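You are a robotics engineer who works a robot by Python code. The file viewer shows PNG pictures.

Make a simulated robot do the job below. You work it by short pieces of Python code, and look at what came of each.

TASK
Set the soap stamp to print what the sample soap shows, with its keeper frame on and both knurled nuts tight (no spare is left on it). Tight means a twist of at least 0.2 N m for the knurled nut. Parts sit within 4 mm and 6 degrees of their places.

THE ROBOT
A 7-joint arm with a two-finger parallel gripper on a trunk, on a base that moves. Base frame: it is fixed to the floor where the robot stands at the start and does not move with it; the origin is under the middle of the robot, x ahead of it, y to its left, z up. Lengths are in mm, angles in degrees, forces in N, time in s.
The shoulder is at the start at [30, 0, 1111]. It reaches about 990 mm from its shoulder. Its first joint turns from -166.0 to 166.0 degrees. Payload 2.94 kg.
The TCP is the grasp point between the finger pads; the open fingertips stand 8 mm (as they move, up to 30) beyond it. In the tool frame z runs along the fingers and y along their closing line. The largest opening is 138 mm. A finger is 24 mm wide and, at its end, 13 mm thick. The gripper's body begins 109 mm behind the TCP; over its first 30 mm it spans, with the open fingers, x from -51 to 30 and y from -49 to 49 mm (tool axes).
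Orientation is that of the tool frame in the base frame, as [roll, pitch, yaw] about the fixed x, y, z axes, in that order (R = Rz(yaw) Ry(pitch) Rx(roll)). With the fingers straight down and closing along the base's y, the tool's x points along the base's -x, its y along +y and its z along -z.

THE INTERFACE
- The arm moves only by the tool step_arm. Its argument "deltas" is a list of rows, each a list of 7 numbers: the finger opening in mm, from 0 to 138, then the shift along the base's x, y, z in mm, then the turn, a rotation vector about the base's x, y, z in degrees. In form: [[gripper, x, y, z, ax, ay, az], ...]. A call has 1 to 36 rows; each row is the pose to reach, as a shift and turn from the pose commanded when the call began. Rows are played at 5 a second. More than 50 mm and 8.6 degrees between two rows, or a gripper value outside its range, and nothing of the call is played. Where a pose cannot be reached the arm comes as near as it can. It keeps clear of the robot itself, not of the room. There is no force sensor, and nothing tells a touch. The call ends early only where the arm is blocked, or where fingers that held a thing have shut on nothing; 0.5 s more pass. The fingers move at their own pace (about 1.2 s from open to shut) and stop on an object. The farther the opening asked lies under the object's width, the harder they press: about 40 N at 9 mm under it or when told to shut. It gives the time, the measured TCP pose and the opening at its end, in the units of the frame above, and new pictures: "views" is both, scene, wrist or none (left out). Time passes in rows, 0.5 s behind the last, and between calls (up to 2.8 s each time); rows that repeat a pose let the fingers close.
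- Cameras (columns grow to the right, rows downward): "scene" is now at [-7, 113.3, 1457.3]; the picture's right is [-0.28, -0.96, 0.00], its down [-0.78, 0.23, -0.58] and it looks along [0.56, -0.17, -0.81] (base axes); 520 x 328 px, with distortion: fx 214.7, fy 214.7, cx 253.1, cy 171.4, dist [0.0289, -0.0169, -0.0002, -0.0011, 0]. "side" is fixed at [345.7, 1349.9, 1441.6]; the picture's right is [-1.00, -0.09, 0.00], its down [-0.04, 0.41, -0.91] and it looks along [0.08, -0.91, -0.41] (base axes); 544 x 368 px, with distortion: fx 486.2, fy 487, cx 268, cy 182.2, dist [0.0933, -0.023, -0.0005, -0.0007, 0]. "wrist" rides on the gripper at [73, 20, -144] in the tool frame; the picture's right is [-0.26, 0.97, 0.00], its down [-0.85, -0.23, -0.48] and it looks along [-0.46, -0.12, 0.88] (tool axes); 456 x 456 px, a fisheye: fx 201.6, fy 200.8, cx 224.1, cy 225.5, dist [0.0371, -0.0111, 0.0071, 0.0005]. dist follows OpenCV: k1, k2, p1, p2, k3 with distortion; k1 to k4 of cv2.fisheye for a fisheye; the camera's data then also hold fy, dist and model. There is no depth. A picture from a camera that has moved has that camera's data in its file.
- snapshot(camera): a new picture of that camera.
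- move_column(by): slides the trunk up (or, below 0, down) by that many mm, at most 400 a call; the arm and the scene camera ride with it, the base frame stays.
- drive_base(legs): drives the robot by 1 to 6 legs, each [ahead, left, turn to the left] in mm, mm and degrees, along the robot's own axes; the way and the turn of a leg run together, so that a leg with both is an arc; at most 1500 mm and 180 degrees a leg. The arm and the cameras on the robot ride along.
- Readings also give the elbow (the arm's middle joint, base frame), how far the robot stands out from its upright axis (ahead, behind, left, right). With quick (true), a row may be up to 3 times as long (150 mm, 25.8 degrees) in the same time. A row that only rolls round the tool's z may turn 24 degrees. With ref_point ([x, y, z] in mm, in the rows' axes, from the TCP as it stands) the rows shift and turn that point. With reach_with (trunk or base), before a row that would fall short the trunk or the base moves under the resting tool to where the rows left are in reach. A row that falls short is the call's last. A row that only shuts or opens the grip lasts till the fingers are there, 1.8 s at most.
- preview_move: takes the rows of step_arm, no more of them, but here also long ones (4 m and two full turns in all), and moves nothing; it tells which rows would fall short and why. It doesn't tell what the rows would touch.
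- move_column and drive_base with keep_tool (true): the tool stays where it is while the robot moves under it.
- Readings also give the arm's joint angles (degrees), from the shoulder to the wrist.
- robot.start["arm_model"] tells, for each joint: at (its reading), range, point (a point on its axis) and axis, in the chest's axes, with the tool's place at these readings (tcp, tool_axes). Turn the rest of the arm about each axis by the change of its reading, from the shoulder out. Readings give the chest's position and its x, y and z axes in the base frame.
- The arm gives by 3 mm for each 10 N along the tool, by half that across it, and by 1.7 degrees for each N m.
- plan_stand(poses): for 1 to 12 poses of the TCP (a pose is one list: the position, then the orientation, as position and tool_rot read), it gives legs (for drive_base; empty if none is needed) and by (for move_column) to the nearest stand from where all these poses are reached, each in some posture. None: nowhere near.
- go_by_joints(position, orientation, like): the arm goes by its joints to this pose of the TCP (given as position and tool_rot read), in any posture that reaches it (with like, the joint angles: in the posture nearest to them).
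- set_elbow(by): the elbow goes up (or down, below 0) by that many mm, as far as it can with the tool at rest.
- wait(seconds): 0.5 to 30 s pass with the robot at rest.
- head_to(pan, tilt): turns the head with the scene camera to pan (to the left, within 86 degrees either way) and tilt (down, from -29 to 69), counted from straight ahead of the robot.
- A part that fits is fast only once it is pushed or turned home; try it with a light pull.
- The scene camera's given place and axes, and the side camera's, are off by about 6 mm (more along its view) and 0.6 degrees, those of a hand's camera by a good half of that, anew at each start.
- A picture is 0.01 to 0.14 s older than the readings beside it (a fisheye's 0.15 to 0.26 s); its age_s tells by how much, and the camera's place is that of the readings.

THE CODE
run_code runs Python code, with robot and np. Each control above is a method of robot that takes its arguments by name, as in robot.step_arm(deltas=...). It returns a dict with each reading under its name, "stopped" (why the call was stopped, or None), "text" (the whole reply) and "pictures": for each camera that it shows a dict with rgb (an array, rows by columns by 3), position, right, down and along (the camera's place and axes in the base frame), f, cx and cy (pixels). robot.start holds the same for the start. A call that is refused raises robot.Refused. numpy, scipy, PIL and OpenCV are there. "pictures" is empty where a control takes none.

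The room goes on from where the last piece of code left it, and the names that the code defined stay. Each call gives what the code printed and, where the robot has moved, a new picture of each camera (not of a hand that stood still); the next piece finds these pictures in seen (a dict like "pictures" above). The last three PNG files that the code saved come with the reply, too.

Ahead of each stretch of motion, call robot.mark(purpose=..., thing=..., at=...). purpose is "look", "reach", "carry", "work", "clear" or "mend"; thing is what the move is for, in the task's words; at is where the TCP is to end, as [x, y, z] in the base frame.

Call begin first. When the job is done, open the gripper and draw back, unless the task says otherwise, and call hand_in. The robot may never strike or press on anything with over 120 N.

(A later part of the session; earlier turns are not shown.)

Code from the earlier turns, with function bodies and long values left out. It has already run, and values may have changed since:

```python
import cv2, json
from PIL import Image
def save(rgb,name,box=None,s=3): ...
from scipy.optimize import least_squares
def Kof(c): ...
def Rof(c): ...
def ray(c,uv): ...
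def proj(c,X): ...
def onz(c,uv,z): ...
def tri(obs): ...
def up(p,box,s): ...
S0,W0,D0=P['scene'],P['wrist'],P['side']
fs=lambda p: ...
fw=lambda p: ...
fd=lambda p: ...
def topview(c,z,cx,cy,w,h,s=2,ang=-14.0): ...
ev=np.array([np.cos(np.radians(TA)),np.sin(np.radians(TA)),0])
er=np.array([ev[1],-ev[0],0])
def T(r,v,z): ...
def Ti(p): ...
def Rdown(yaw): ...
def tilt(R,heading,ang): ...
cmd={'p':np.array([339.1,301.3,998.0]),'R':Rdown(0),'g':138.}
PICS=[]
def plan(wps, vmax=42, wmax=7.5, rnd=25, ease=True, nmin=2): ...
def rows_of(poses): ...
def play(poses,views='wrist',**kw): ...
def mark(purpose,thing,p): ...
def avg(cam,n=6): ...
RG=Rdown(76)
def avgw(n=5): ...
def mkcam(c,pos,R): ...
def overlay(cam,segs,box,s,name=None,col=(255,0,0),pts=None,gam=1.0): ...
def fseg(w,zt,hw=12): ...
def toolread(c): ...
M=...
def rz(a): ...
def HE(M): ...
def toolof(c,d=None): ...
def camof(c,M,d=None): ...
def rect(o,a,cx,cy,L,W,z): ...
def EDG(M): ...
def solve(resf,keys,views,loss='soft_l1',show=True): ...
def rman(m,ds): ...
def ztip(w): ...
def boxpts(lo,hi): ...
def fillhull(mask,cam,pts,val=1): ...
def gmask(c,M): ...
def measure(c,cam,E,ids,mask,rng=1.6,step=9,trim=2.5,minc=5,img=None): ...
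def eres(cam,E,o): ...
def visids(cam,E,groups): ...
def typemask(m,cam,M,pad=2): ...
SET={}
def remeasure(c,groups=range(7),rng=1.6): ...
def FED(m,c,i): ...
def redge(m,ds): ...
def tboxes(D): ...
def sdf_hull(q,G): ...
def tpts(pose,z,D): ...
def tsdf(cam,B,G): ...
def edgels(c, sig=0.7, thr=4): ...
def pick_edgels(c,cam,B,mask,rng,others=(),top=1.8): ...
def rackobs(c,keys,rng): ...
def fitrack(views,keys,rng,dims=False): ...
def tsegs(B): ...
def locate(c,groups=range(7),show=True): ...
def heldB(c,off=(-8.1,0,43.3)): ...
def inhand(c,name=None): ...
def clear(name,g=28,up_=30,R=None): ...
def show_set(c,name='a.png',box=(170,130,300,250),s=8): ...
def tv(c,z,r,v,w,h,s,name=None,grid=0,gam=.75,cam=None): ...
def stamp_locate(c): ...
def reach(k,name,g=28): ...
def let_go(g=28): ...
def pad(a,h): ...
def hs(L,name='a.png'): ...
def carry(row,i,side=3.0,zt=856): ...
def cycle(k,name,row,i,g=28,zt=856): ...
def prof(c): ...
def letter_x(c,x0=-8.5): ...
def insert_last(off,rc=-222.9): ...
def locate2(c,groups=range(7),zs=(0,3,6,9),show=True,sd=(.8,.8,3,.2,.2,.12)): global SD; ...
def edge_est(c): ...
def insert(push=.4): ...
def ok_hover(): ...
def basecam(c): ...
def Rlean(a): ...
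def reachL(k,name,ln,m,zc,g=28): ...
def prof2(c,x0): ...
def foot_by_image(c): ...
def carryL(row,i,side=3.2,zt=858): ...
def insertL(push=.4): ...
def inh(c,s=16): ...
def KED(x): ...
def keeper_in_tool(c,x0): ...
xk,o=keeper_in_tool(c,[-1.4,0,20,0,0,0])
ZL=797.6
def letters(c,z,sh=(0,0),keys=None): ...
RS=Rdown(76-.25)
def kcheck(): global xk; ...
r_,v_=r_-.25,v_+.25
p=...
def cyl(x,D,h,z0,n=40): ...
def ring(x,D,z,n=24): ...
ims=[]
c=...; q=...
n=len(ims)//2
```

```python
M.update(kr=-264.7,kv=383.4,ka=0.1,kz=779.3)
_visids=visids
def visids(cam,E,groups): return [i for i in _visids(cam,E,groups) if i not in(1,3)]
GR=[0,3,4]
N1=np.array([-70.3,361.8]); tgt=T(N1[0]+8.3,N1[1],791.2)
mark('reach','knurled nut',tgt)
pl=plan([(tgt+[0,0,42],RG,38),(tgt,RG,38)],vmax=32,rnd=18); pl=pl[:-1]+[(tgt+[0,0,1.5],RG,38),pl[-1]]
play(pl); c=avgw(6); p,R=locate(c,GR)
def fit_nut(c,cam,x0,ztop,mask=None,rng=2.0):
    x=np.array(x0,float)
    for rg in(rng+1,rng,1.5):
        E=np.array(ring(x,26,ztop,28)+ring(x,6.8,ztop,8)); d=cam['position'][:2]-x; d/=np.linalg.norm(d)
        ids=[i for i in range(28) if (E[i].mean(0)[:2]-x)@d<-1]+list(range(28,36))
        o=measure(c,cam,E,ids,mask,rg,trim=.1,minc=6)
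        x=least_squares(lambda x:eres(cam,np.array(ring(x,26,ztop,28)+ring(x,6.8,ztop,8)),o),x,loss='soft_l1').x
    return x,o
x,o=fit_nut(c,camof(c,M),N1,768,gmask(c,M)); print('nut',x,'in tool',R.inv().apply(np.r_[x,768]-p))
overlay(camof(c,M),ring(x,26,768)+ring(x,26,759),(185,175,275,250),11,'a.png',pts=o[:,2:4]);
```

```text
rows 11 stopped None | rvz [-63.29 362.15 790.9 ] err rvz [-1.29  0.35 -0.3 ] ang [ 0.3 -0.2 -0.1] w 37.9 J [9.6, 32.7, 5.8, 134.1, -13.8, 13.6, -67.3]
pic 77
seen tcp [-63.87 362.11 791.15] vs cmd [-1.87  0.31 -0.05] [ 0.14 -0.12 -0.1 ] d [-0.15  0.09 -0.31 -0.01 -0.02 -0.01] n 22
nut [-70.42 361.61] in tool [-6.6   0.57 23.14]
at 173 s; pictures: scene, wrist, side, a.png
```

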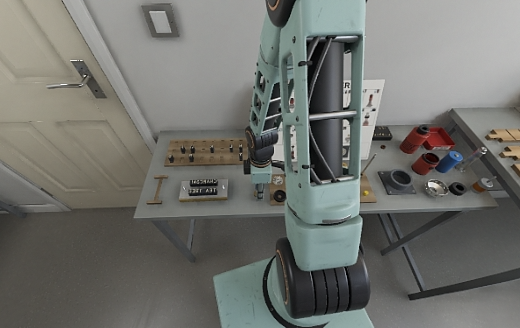

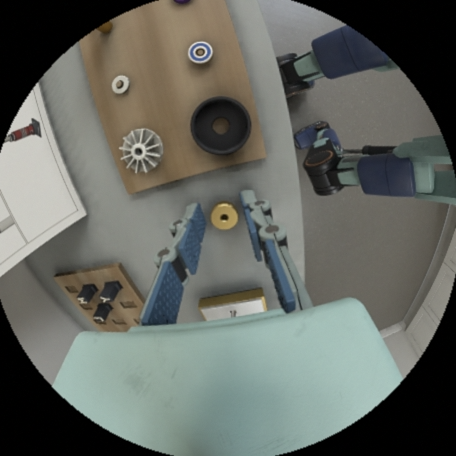

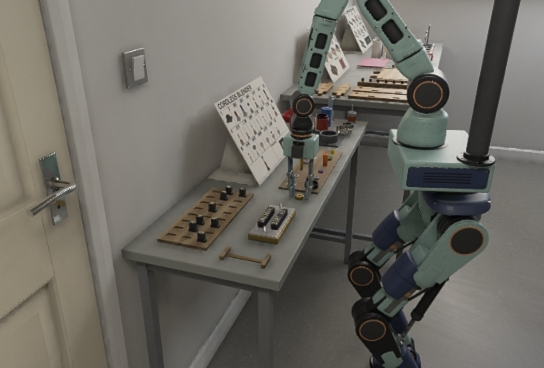

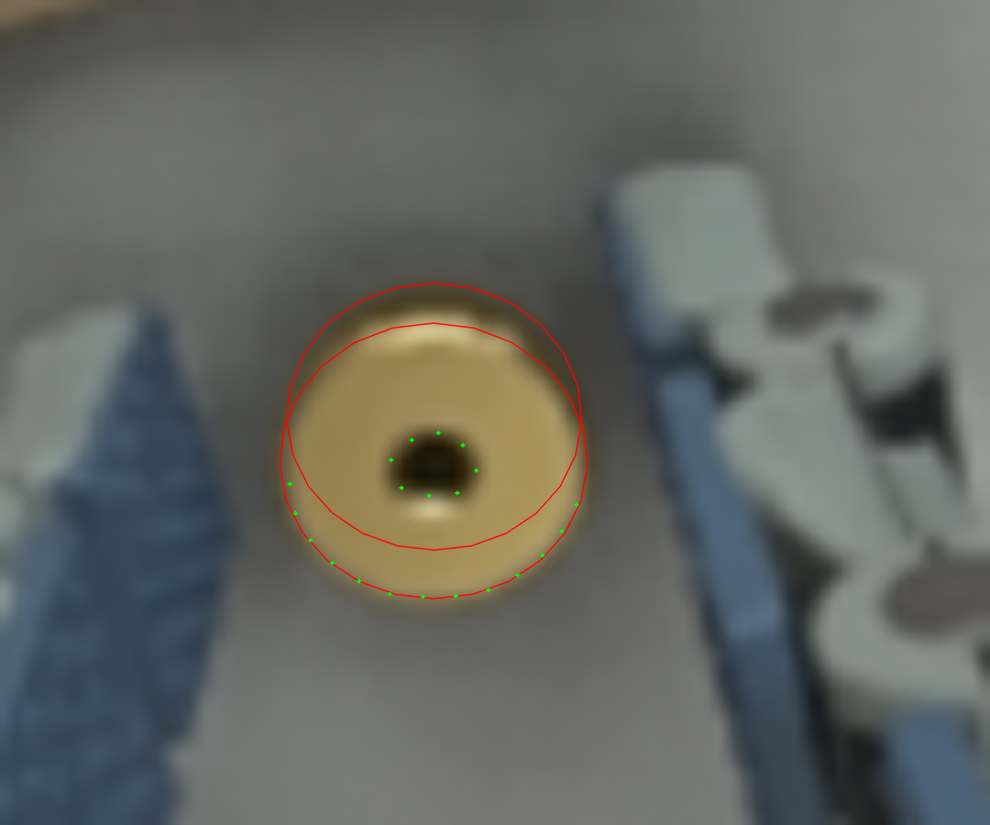

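```python
STUD={'R':np.array([M['sr']+70-.1,M['sv']-.05]),'L':np.array([M['sr']-70,M['sv']+.05])}
def npose(ax,th,z,xn):
    R=Rdown(76+th); return T(ax[0],ax[1],z)-R.apply([xn,0,0]),R
p0=cmd['p']+1.4*er-.3*ev; tgt,R1=npose(STUD['R']+[.5,0],37,833.3,-8.1)
mark('carry','knurled nut',tgt-[0,0,6])
cmd_p=cmd['p'].copy(); cmd['p']=p0
pl=plan([(p0+[0,0,50],Rdown(76+8),19),(tgt+[0,0,11],R1,19),(tgt,R1,19)],vmax=28,rnd=20); cmd['p']=cmd_p
pl=[(p0,RG,33),(p0,RG,19)]+[(p,R,19) for p,R,g in pl[:-1]]+[(tgt+[0,0,.8],R1,19),(tgt,R1,19)]
play(pl); c=avgw(8)
def nutmask_locate(c,**kw):
    c['held']=0; c['nut']=1
    return locate2(c,GR,**kw)
_rem=remeasure
def remeasure(c,groups=range(7),rng=1.6):
    cam=camof(c,M); E=EDG(M); m=gmask(c,M); typemask(m,cam,M)
    if c.get('held'): fillhull(m,mkcam(c,*HE(M)),boxpts((-16,-13,14),(0,13,49)))
    if c.get('nut'):
        for s in STUD.values(): fillhull(m,cam,cyl(s,27,32,779))
    c['eo']=measure(c,cam,E,visids(cam,E,groups),m,rng)
p,R=nutmask_locate(c,zs=(0,))
x,o=fit_nut(c,camof(c,M),(p+R.apply([-8.1,0,23]))[:2],p[2]-22.9,gmask(c,M)); print('nut',x,'stud',STUD['R'],'in tool',R.inv().apply(np.r_[x,p[2]-22.9]-p))
overlay(camof(c,M),ring(x,26,p[2]-22.9)+list(EDG(M)[[0,1,2,3,32,33,34,35]]),(130,150,330,310),6,'a.png',pts=np.r_[o[:,2:4],c['eo'][:,2:4]]);
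```

```text
rows 12 stopped None | rvz [-189.76  390.29  833.6 ] err rvz [-1.8   1.58  0.3 ] ang [ 0.02  0.14 -0.  ] w 25.5 J [4.1, 32.3, 19.6, 122.2, -21.7, 28.5, -81.2]
pic 78
seen tcp [-190.2   389.48  833.66] vs cmd [-2.24  0.78  0.36] [0.1  0.24 0.08] d [-0.56 -0.32 -0.12  0.07  0.1   0.1 ] n 87
nut [-197.4   384.73] stud [-194.92  383.83] in tool [-8.56 -0.46 22.92]
at 175 s; pictures: scene, wrist, side, a.png
```

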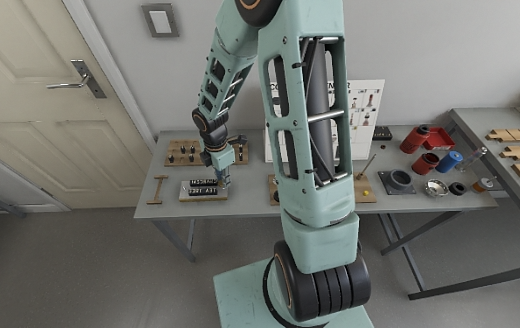

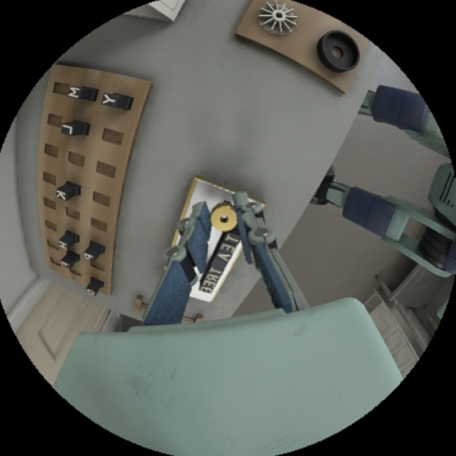

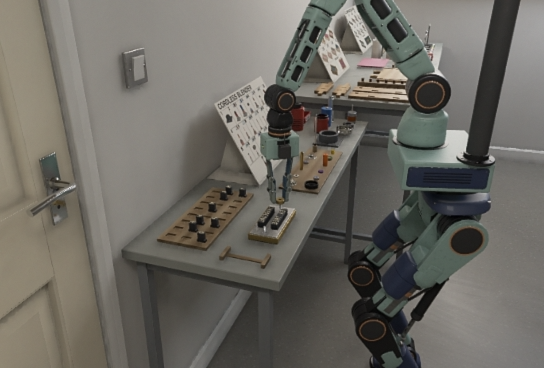

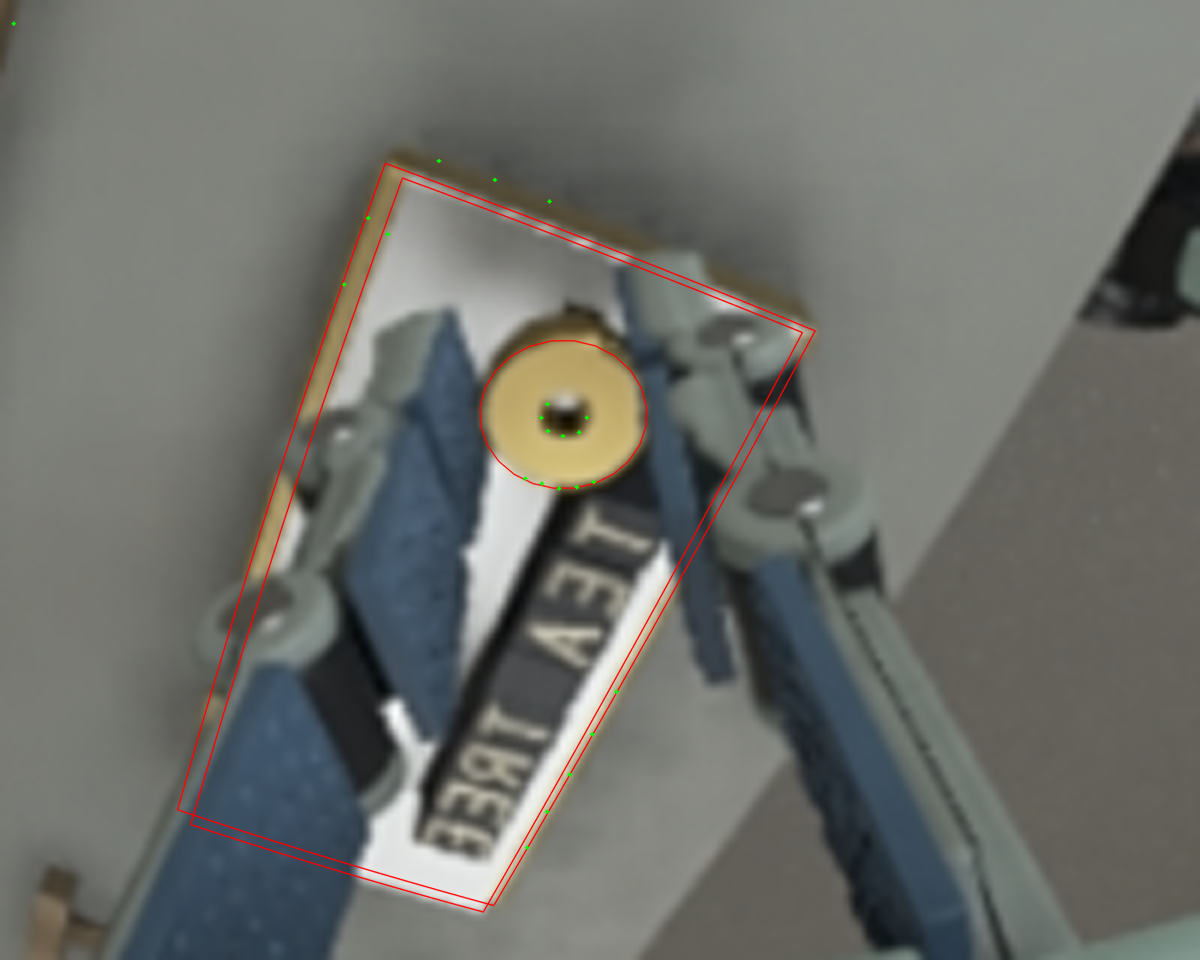

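```python
ks=[(1,i) for i in(0,1,2,3,5,6,7)]
def lett_shift(c,ks):
    out=[]
    for k in ks:
        ref=PICS[71 if k[0]==1 else 39]; ctr=(SET[k][0],(402.9,364.9)[k[0]])
        g=lambda cc,w,h:tv(cc,ZL-.5,*ctr,w,h,10,gam=1)[...,2].astype(np.float32)
        a=g(ref,11,16);b=g(c,16,21); m=cv2.matchTemplate(np.minimum(b,np.percentile(b[25:-25,25:-25],95)),a,cv2.TM_CCOEFF_NORMED); _,mx,_,l=cv2.minMaxLoc(m)
        out.append([l[0]/10-2.5,2.5-l[1]/10,mx])
    return np.array(out)
print(lett_shift(c,ks).T); print(lett_shift(PICS[76],ks).T); print(lett_shift(PICS[76],[(0,i) for i in range(8)]).T); print(lett_shift(PICS[74],ks).T)
Image.fromarray(np.vstack([np.hstack([tv(PICS[i],z,-205,380,56,50,8,None,5) for i,z in l]) for l in([(5,797.3),(8,797.3),(74,797.3)],[(71,797.3),(76,797.3),(78,797.3)])])).save('a.png')
```

```text
[[1.4  0.8  0.8  0.7  0.7  0.5  0.5 ]
 [0.1  0.   0.2  0.2  0.3  0.   0.2 ]
 [0.56 0.87 0.82 0.92 0.94 0.89 0.95]]
[[-0.5  -0.9  -0.8  -0.8  -0.9  -1.1  -1.1 ]
 [-0.1   0.1   0.    0.   -0.1   0.    0.  ]
 [ 0.81  0.93  0.9   0.93  0.94  0.94  0.96]]
[[-0.7  -0.8  -0.8  -0.9  -0.7  -0.9  -0.9  -0.9 ]
 [-0.2  -0.3  -0.2  -0.5  -0.4  -0.3  -0.4  -0.2 ]
 [ 0.92  0.96  0.91  0.96  0.92  0.94  0.95  0.96]]
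[[1.   0.8  0.9  0.8  0.6  0.5  0.4 ]
 [0.2  0.4  0.3  0.3  0.3  0.4  0.4 ]
 [0.83 0.93 0.93 0.94 0.96 0.95 0.97]]
at 175 s; pictures: a.png
```

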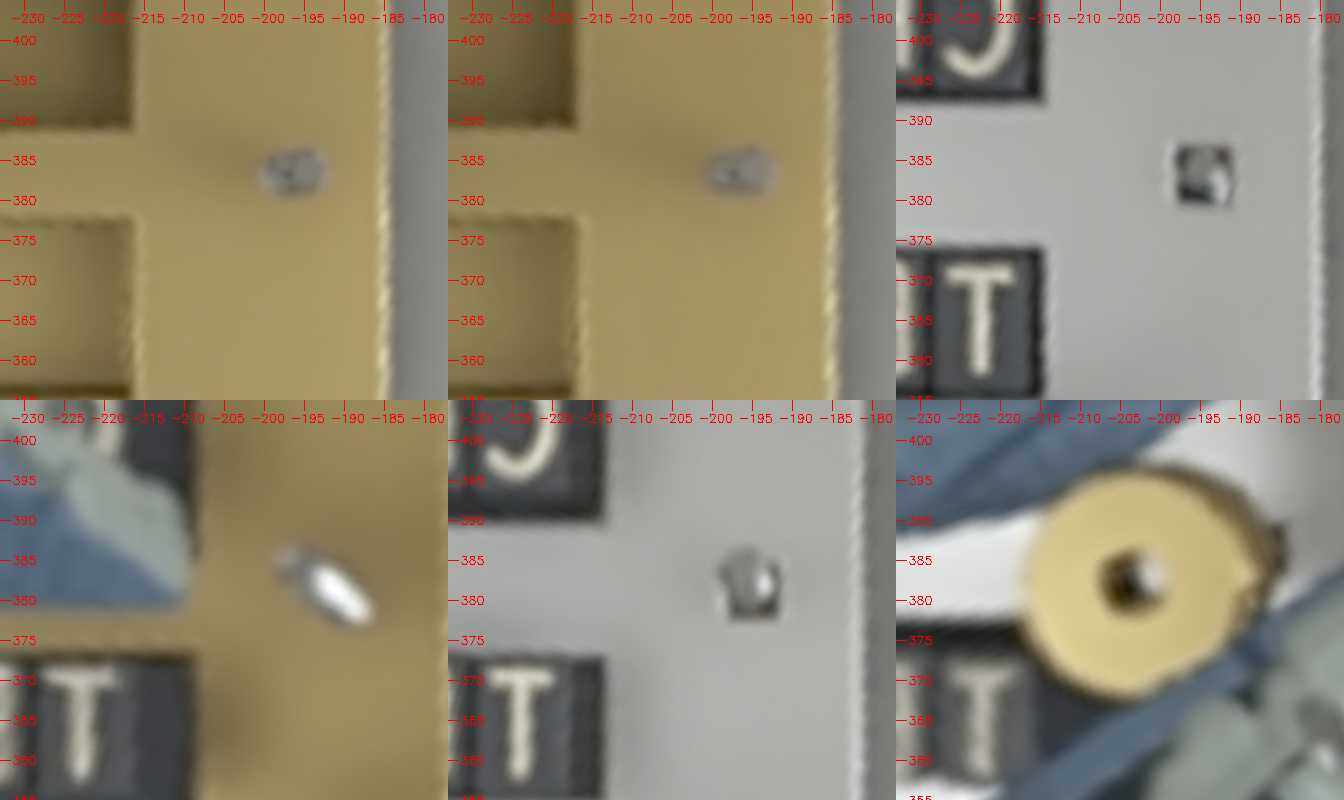

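```python
STUD['R']=np.array([-195.0,383.8])
p1=cmd['p']+T(2.6,-.8,0)
play([(p1+[0,0,-.7],R1,19),(p1+[0,0,-2.6],R1,19),(p1+[0,0,-5],R1,19),(p1+[0,0,-7],R1,19)])
def ncheck(xn=-8.5,zt=22.9,name='a.png',zs=(0,3)):
    c=avgw(6); p,R=nutmask_locate(c,zs=zs)
    x,o=fit_nut(c,camof(c,M),(p+R.apply([xn,0,zt]))[:2],p[2]-zt,gmask(c,M)); print('nut',x,'top z',round(p[2]-zt,2),'in tool',R.inv().apply(np.r_[x,p[2]-zt]-p))
    a=overlay(camof(c,M),[],(190,185,265,250),10)
    b=overlay(camof(PICS[-2],M),[],(190,185,265,250),10); hs([b,a],name); return c,p,R,x
c,p,R,x=ncheck(); print(lett_shift(c,ks).T)
```

```text
rows 4 stopped None | rvz [-185.92  389.39  829.  ] err rvz [-0.57  1.48  2.7 ] ang [ 0.26  0.32 -0.2 ] w 25.0 J [4.2, 32.8, 19.0, 122.7, -22.2, 27.3, -81.0]
pic 79
seen tcp [-185.79  389.59  829.88] vs cmd [-0.44  1.69  3.58] [ 0.16  0.27 -0.09] d [ 0.78  0.23  0.3  -0.06 -0.02  0.07] n 85
nut [-192.88  384.38] top z 806.98 in tool [-8.75  0.03 22.92]
[[1.3  0.4  0.4  0.6  0.5  0.3  0.3 ]
 [0.1  0.   0.2  0.2  0.2  0.1  0.2 ]
 [0.55 0.88 0.83 0.93 0.96 0.91 0.94]]
at 177 s; pictures: scene, wrist, side, a.png
```

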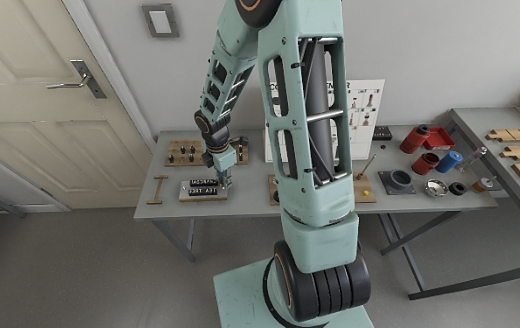

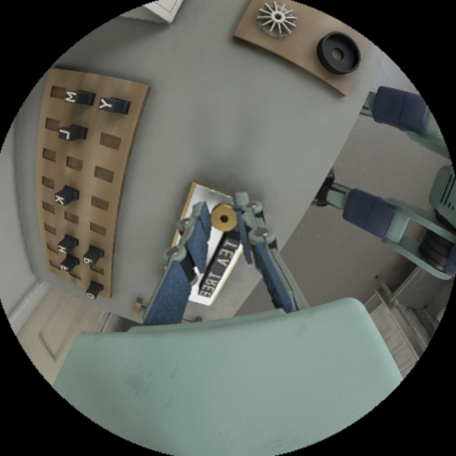

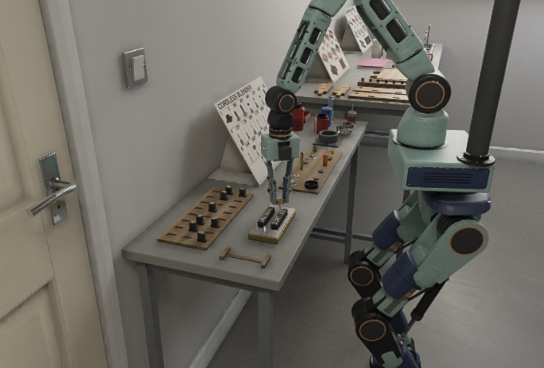

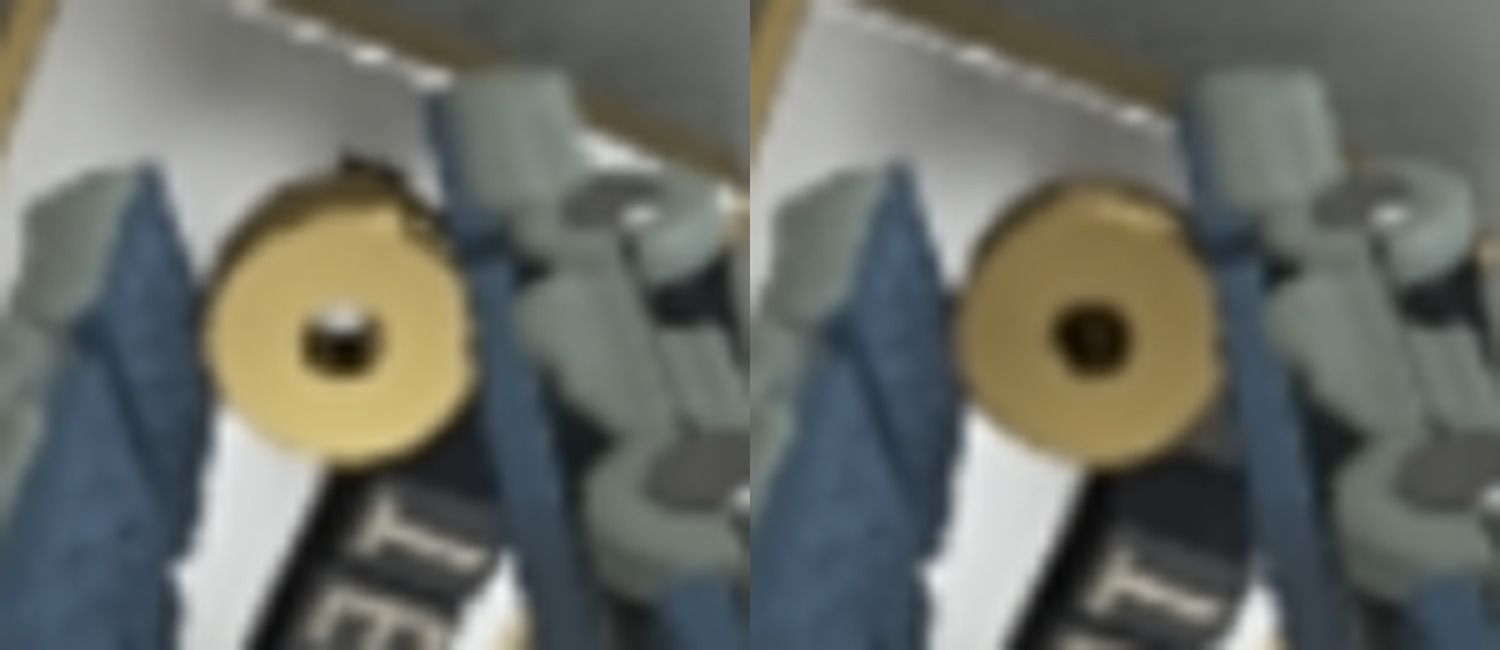

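```python
p1=cmd['p']+T(-1.9,-.6,1.2); mark('mend','knurled nut',p1)
play([(cmd['p']+T(-.8,-.25,1.2),R1,19),(p1,R1,19)])
c,p,R,x=ncheck(); print(lett_shift(c,ks[3:]).T)
```

```text
rows 2 stopped None | rvz [-187.21  387.52  826.7 ] err rvz [ 0.04  0.21 -0.8 ] ang [ 0.16  0.12 -0.2 ] w 25.0 J [3.6, 33.0, 18.8, 122.7, -22.3, 27.3, -80.5]
pic 80
seen tcp [-187.43  388.82  826.96] vs cmd [-0.17  1.52 -0.54] [ 0.11  0.17 -0.08] d [-0.11  1.49 -0.08 -0.02  0.07  0.14] n 82
nut [-194.01  383.86] top z 804.06 in tool [-8.22  0.09 22.91]
[[0.8  0.6  0.5  0.5 ]
 [0.3  0.2  0.2  0.2 ]
 [0.89 0.94 0.92 0.95]]
at 177 s; pictures: scene, wrist, side, a.png
```

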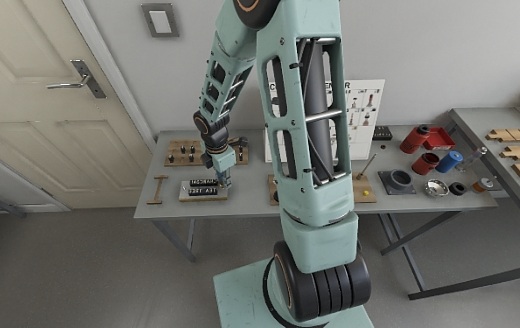

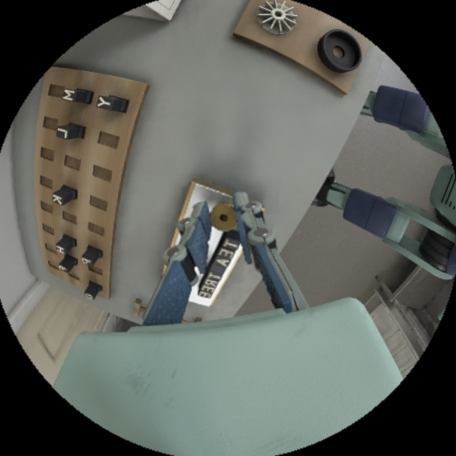

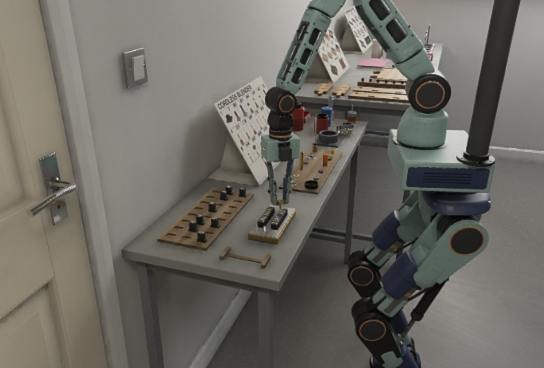

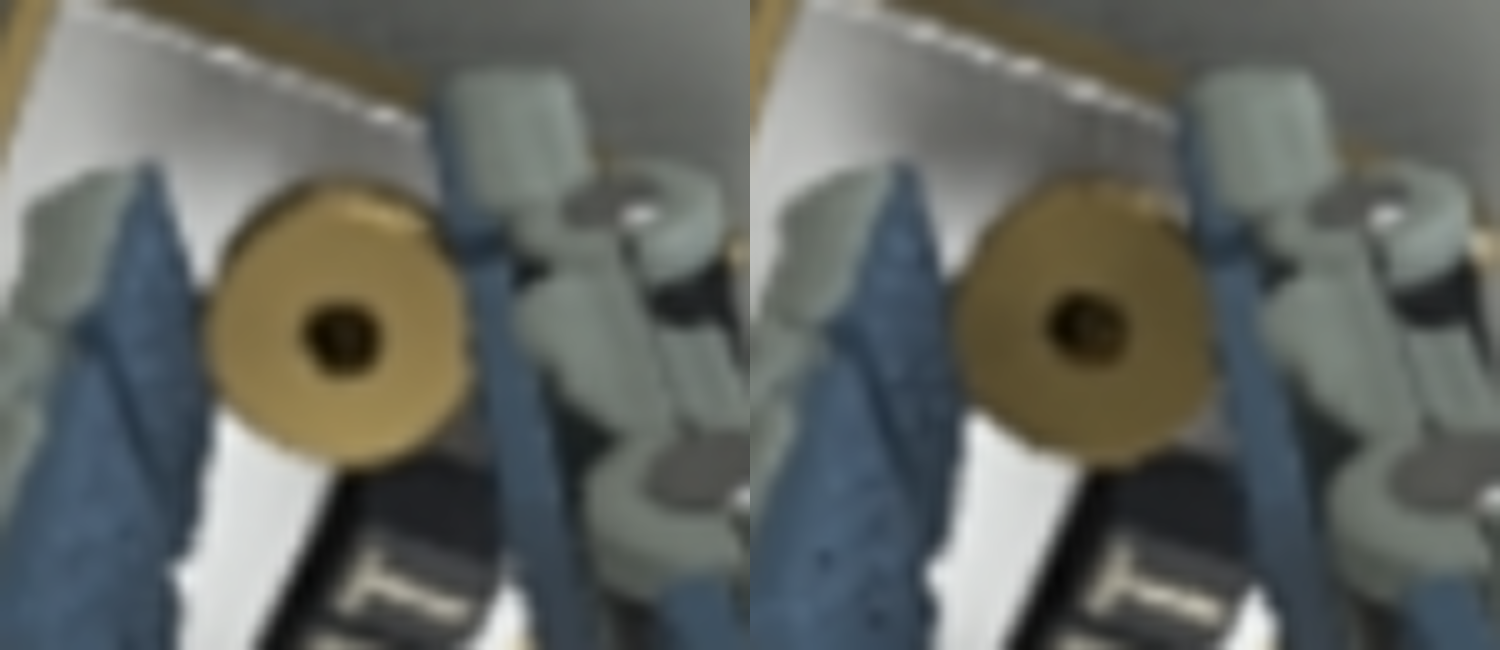

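```python
w=avg('wrist',8); c['rgb']=w['rgb']; c['flt']=w['flt']
hs([overlay(camof(PICS[i],M),ring((-194.7,383.9),6,797.3,12)+ring((-194.7,383.9),6,779.5,12),(203,195,245,240),12,gam=.5) for i in(78,79,80)])
D6=avg('side',8); S6=avg('scene',8)
hs([overlay(D6,[],(265,187,297,222),22,gam=.7),overlay(S6,[],(208,170,240,205),22,gam=.7)],'b.png')
```

```text
at 177 s; pictures: a.png, b.png
```

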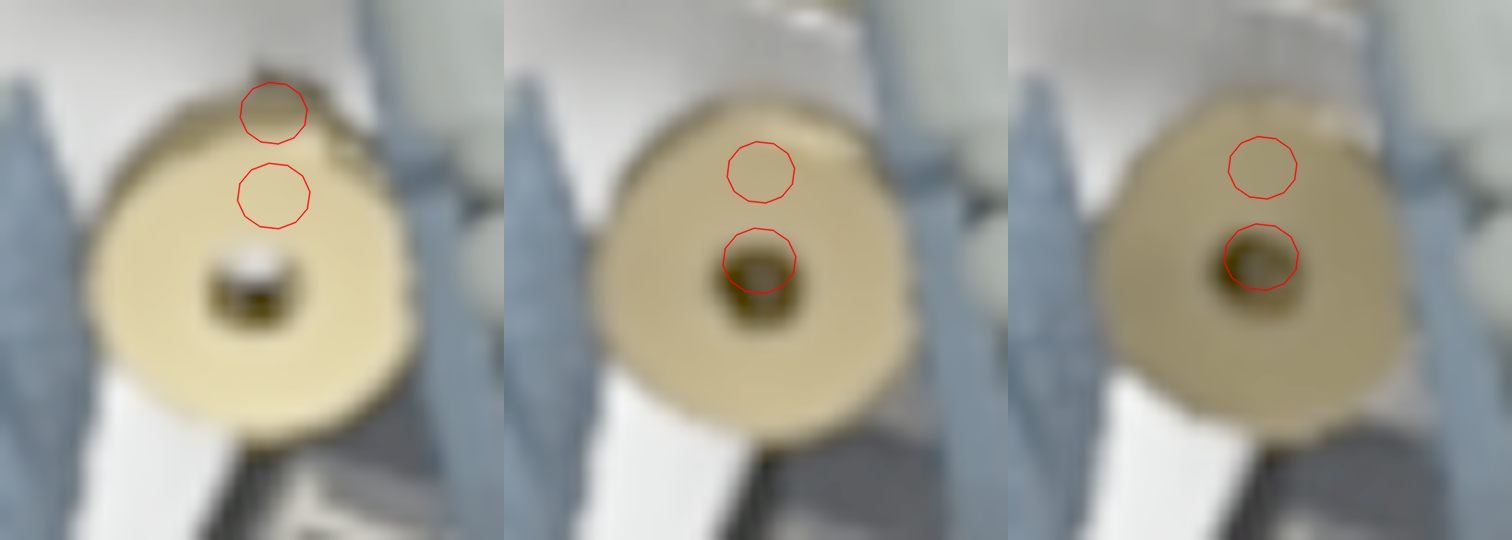

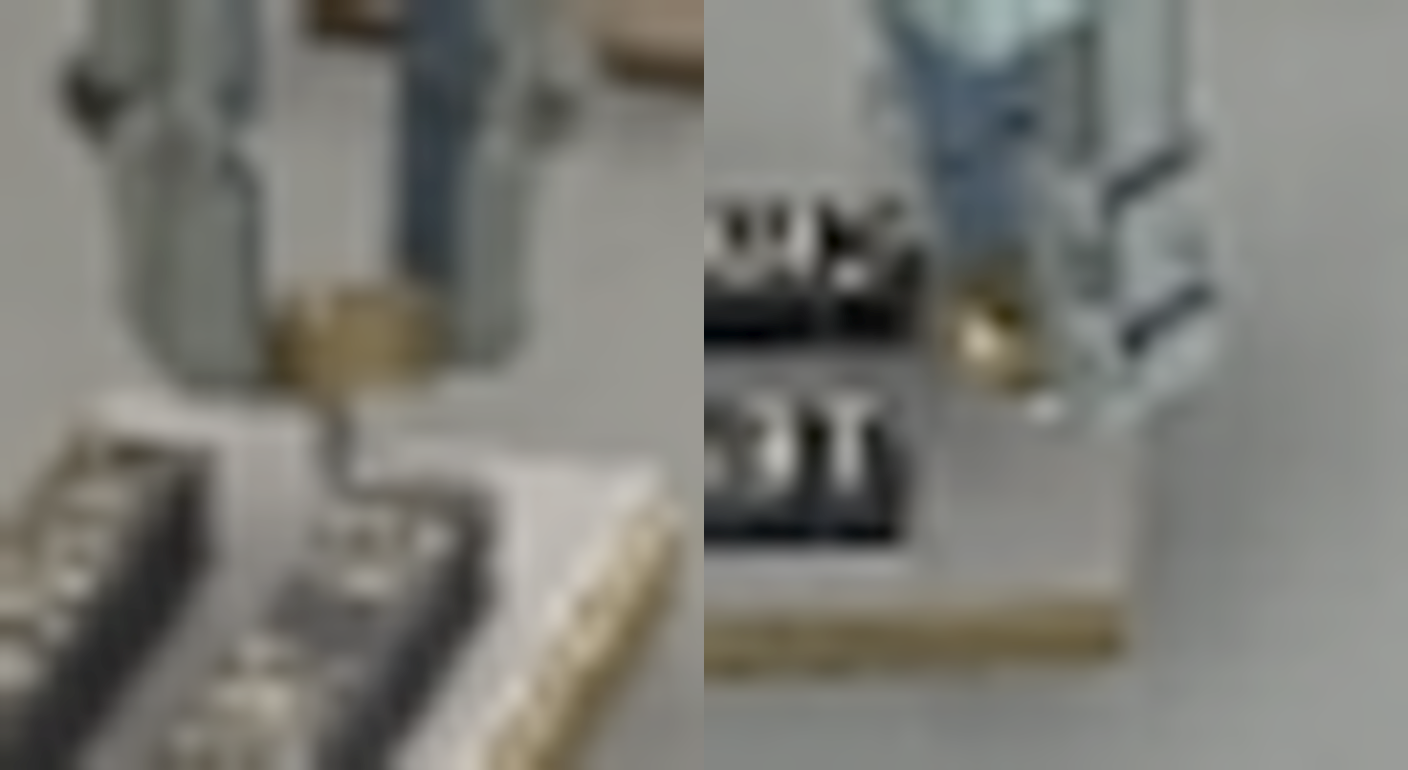

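```python
ux=R1.apply([1,0,0]); p0=cmd['p'].copy(); mark('mend','knurled nut',p0-1.5*ux-[0,0,1])
play([(p0-1.0*ux-[0,0,.4],R1,19),(p0-1.5*ux-[0,0,1],R1,19)])
c,p,R,x=ncheck(); print(lett_shift(c,ks[3:]).T)
hs([overlay(camof(PICS[i],M),ring((-194.7,383.9),6,797.3,12),(203,195,245,240),12,gam=.5) for i in(79,80,81)],'b.png')
```

```text
rows 2 stopped None | rvz [-187.72  387.5   826.3 ] err rvz [ 0.73  1.09 -0.2 ] ang [ 0.32  0.24 -0.1 ] w 25.0 J [3.3, 33.1, 18.6, 122.7, -22.5, 27.2, -80.3]
pic 81
seen tcp [-187.78  388.36  826.61] vs cmd [0.68 1.96 0.11] [ 0.25  0.17 -0.04] d [-0.03  0.63  0.05 -0.03  0.05  0.09] n 85
nut [-194.65  381.12] top z 803.71 in tool [-9.85  1.77 22.89]
[[0.9  0.8  0.6  0.6 ]
 [0.1  0.3  0.1  0.3 ]
 [0.92 0.95 0.88 0.93]]
at 178 s; pictures: scene, wrist, side, a.png, b.png
```

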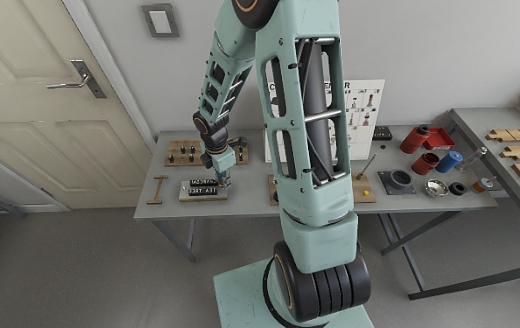

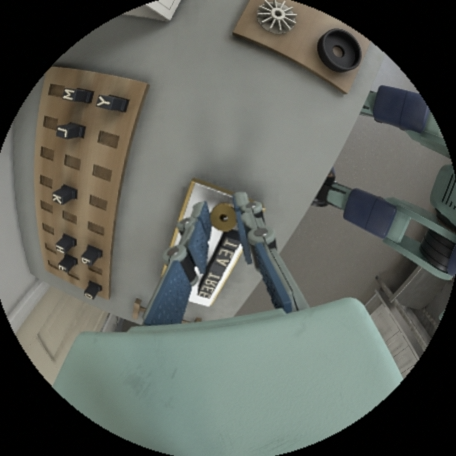

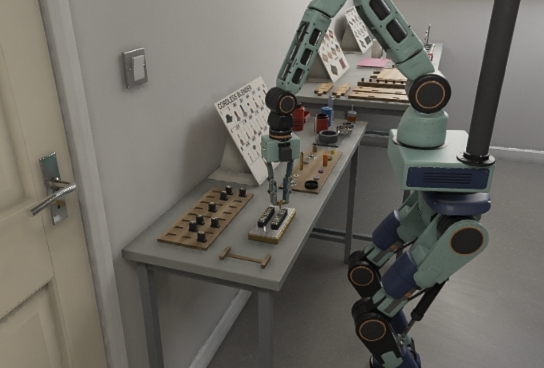

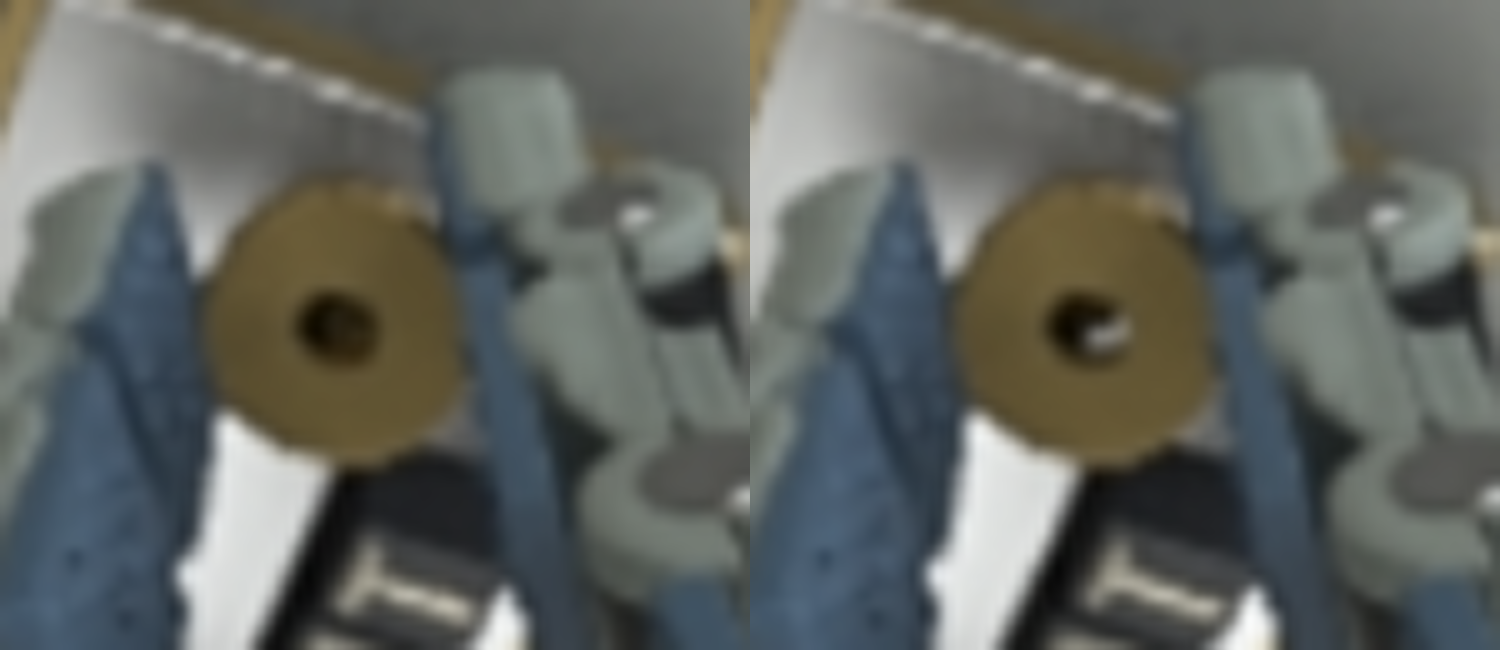

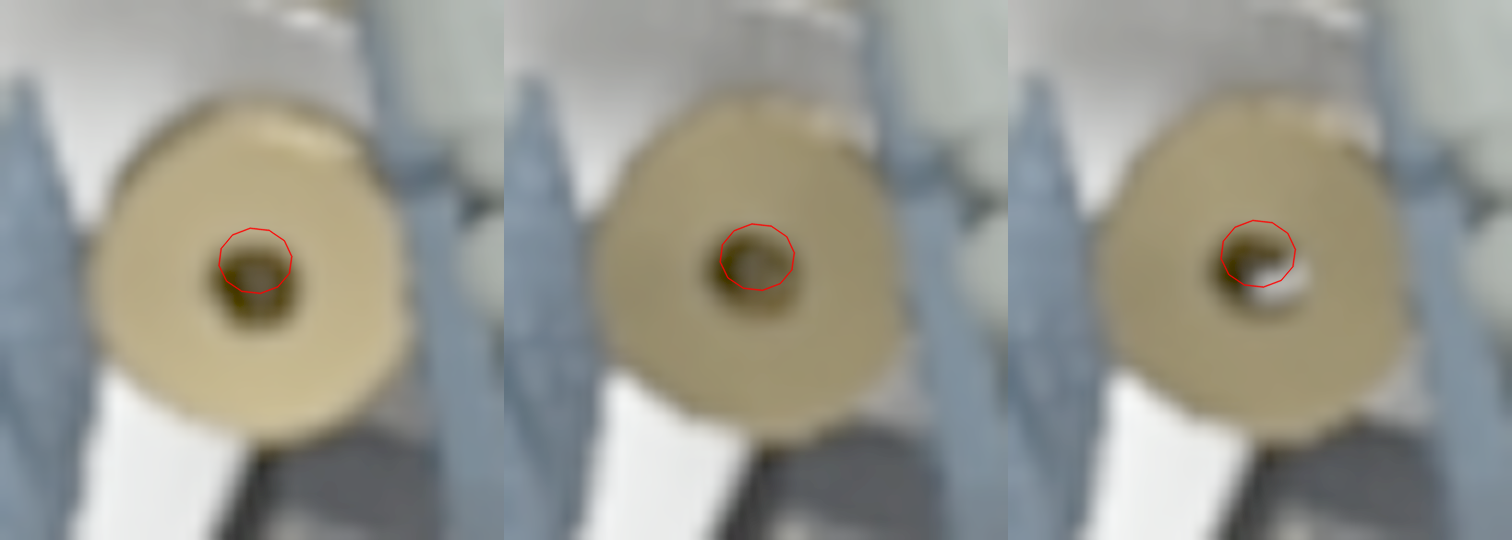

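```python
p0=cmd['p']+T(.6,1.2,0); tgt,_=npose((-147,384),37,795,-8.5)
mark('mend','knurled nut',tgt-[0,0,4.6])
pl=plan([(p0+[0,0,13],R1,19),(np.r_[tgt[:2],838],R1,19),(tgt,R1,19)],vmax=20,rnd=12)
pl=[(p0+[0,0,1.5],R1,19)]+pl[0:]+[(tgt-[0,0,1],R1,19),(tgt-[0,0,3],R1,33),(tgt-[0,0,4.6],R1,33)]
print([Ti(x[0]).round(1).tolist() for x in pl])
play(pl); c=avgw(6); p,R=locate(c,GR)
x,o=fit_nut(c,camof(c,M),(p+R.apply([-8.5,0,22]))[:2],768,gmask(c,M),2.5); print('nut',x,'in tool',R.inv().apply(np.r_[x,768]-p))
overlay(camof(c,M),ring(x,26,768),(185,175,275,250),11,'a.png',pts=o[:,2:4]);
```

```text
[[-187.9, 387.6, 828.0], [-188.2, 387.0, 832.6], [-181.1, 387.8, 839.3], [-164.3, 388.4, 838.8], [-148.0, 388.9, 837.8], [-140.3, 389.1, 828.4], [-140.2, 389.1, 811.8], [-140.2, 389.1, 799.9], [-140.2, 389.1, 795.0], [-140.2, 389.1, 794.0], [-140.2, 389.1, 792.0], [-140.2, 389.1, 790.4]]
rows 12 stopped None | rvz [-140.28  389.43  790.9 ] err rvz [-0.07  0.32  0.5 ] ang [-0.1 -0.2 -0. ] w 33.2 J [6.8, 36.9, 14.9, 125.3, -26.2, 20.8, -83.1]
pic 82
seen tcp [-140.64  389.81  791.29] vs cmd [-0.43  0.69  0.89] [-0.04 -0.19 -0.02] d [-0.36  0.57  0.65  0.03  0.03 -0.03] n 65
nut [-147.46  384.54] in tool [-8.66  0.05 23.27]
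at 181 s; pictures: scene, wrist, side, a.png
```

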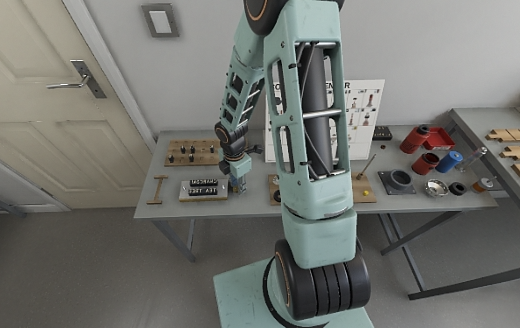

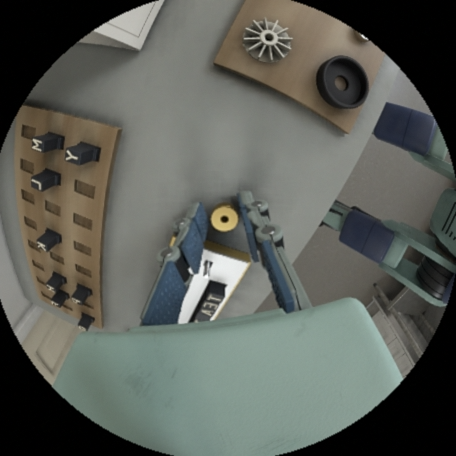

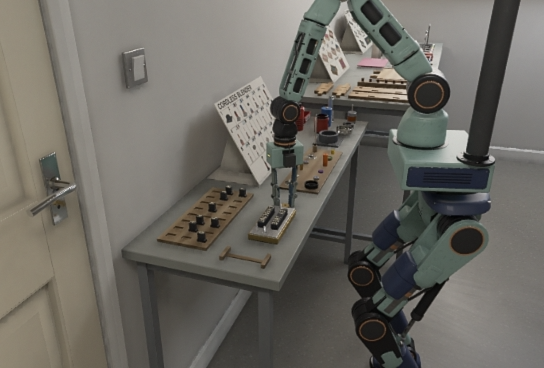

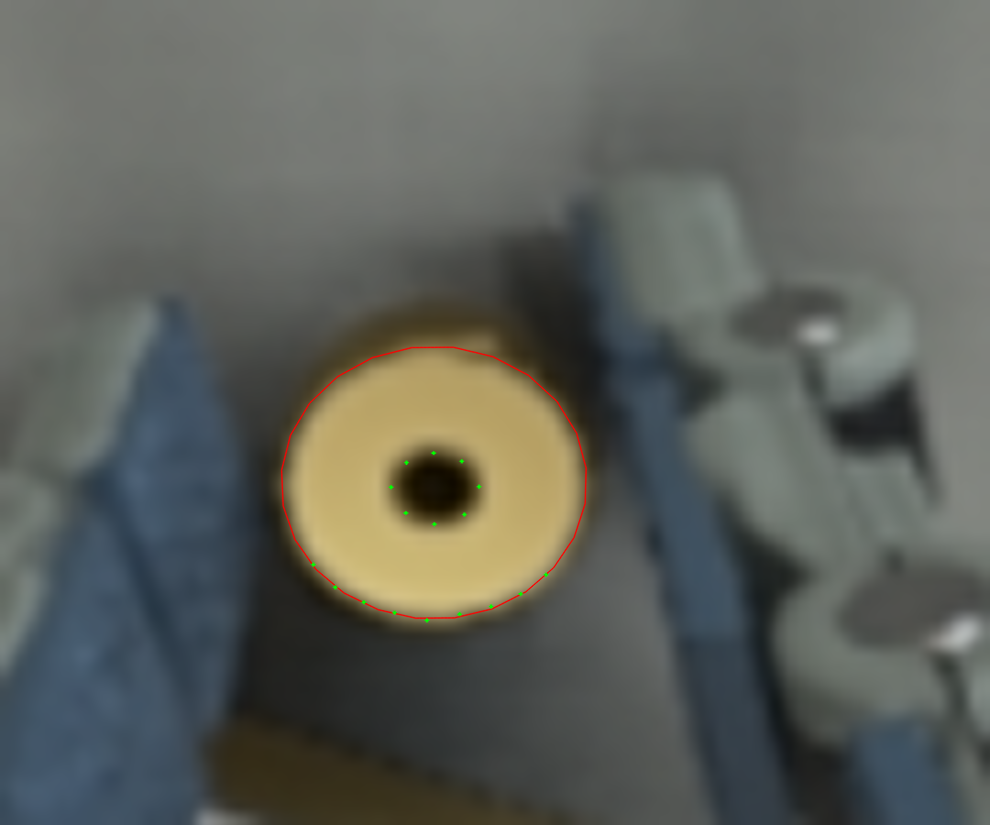

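```python
GN=16
p0=cmd['p']-.6*ux-[0,0,1.0]; tgt,R1=npose(STUD['R']+[.5,-.7],37,830.6,-7.8)
mark('mend','knurled nut',tgt)
cmd_p=cmd['p'].copy(); cmd['p']=p0
pl=plan([(p0+[0,0,50],R1,GN),(tgt+[0,0,8],R1,GN),(tgt,R1,GN)],vmax=22,rnd=16); cmd['p']=cmd_p
pl=[(p0,R1,33),(p0,R1,GN)]+[(p,R,GN) for p,R,g in pl[:-1]]+[(tgt+[0,0,1.2],R1,GN),(tgt+[0,0,.3],R1,GN),(tgt,R1,GN)]
play(pl)
ZT=21.2
def nut_err(stud,xn,kk,zs=(0,)):
    c,p,R,x=ncheck(xn,ZT,zs=zs); s=lett_shift(c,kk); s=s[s[:,2]>.8]; sh=s[:,:2].mean(0) if len(s) else np.zeros(2)
    bottom=x+R.apply([0,0,9.5])[:2]; e=bottom-sh-STUD[stud]; print('letter shift',sh,len(s),'nut minus stud',e); return e,p
STUD['R']=np.array([-195.15,383.7])
e,p=nut_err('R',-7.8,ks[4:])
```

```text
rows 11 stopped None | rvz [-188.59  387.69  829.9 ] err rvz [-0.32 -0.1  -0.7 ] ang [ 0.02  0.14 -0.1 ] w 24.8 J [4.3, 32.7, 19.8, 122.6, -22.6, 28.0, -80.2]
pic 83
seen tcp [-188.69  387.8   829.98] vs cmd [-0.41  0.01 -0.62] [0.02 0.25 0.04] d [ 0.24  0.72 -0.05 -0.    0.1   0.13] n 89
nut [-195.23  383.02] top z 808.78 in tool [-8.03 -0.06 21.23]
letter shift [0.73 0.23] 3 nut minus stud [-0.85 -0.91]
at 183 s; pictures: scene, wrist, side, a.png
```

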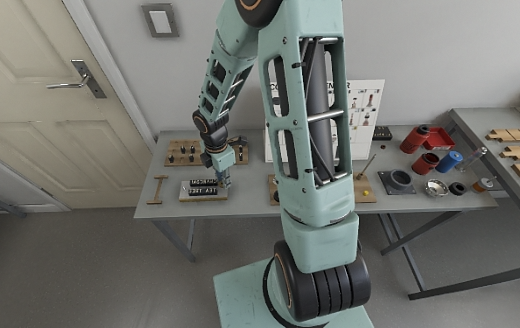

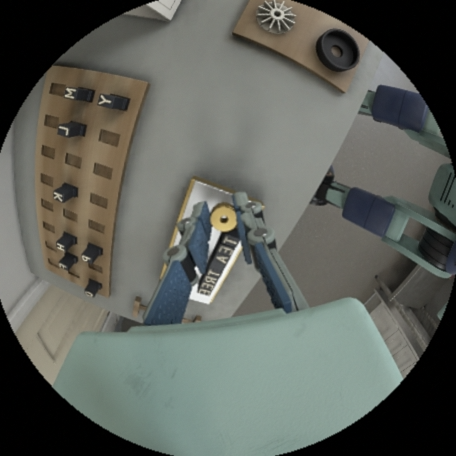

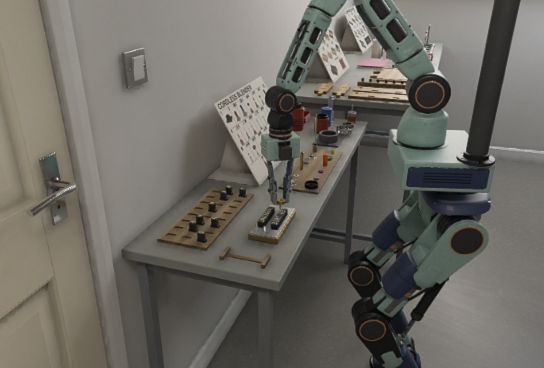

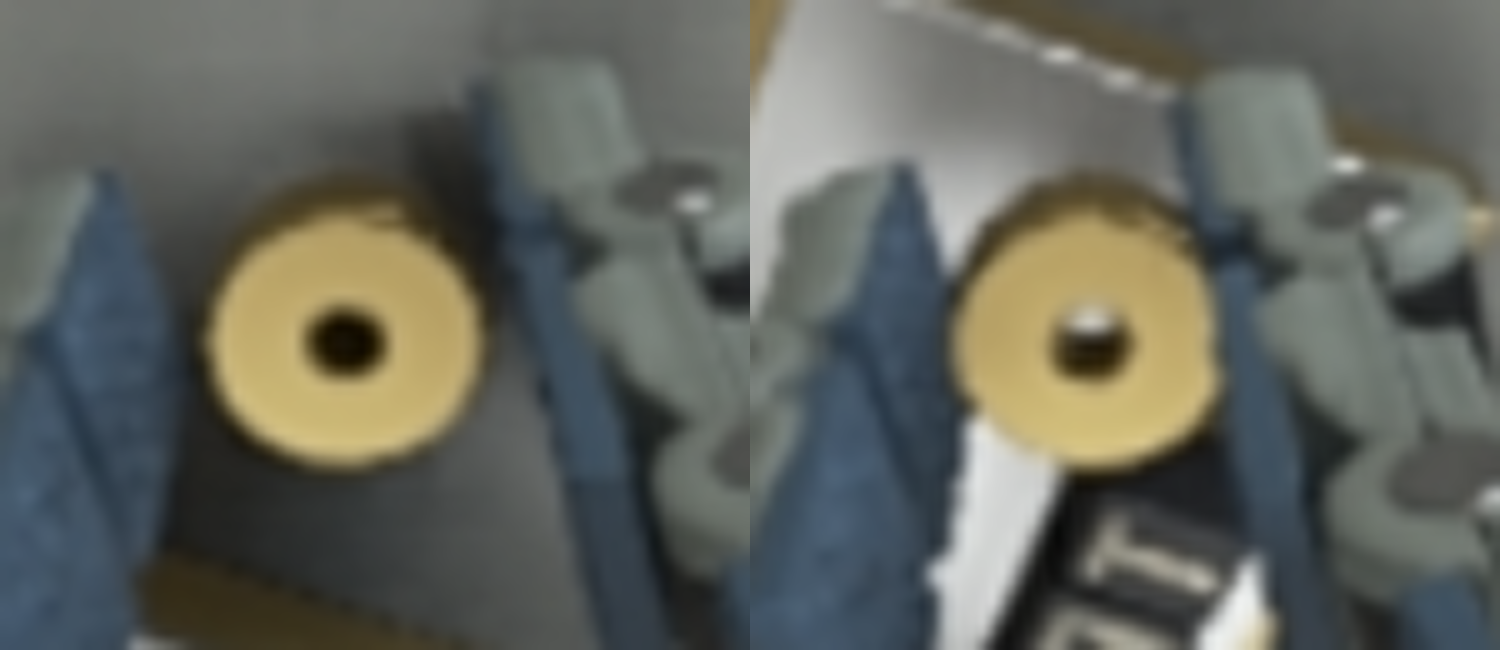

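```python
p1=cmd['p']+T(.75,.8,0); mark('carry','knurled nut',p1-[0,0,3])
play([(p1-[0,0,.3],R1,GN),(p1-[0,0,1.5],R1,GN),(p1-[0,0,2.9],R1,GN)])
e,p=nut_err('R',-8,ks[4:])
```

```text
rows 3 stopped None | rvz [-188.67  387.98  827.2 ] err rvz [-1.14 -0.61 -0.5 ] ang [ 0.02  0.14 -0.  ] w 24.8 J [4.3, 33.0, 19.6, 122.5, -22.8, 27.7, -80.2]
pic 84
seen tcp [-188.51  389.16  828.39] vs cmd [-0.99  0.57  0.69] [0.06 0.19 0.02] d [-0.27  0.88  0.88  0.05  0.08  0.05] n 82
nut [-194.99  384.09] top z 807.19 in tool [-8.18  0.2  21.22]
letter shift [0.53 0.27] 3 nut minus stud [-0.41  0.14]
at 184 s; pictures: scene, wrist, side, a.png
```

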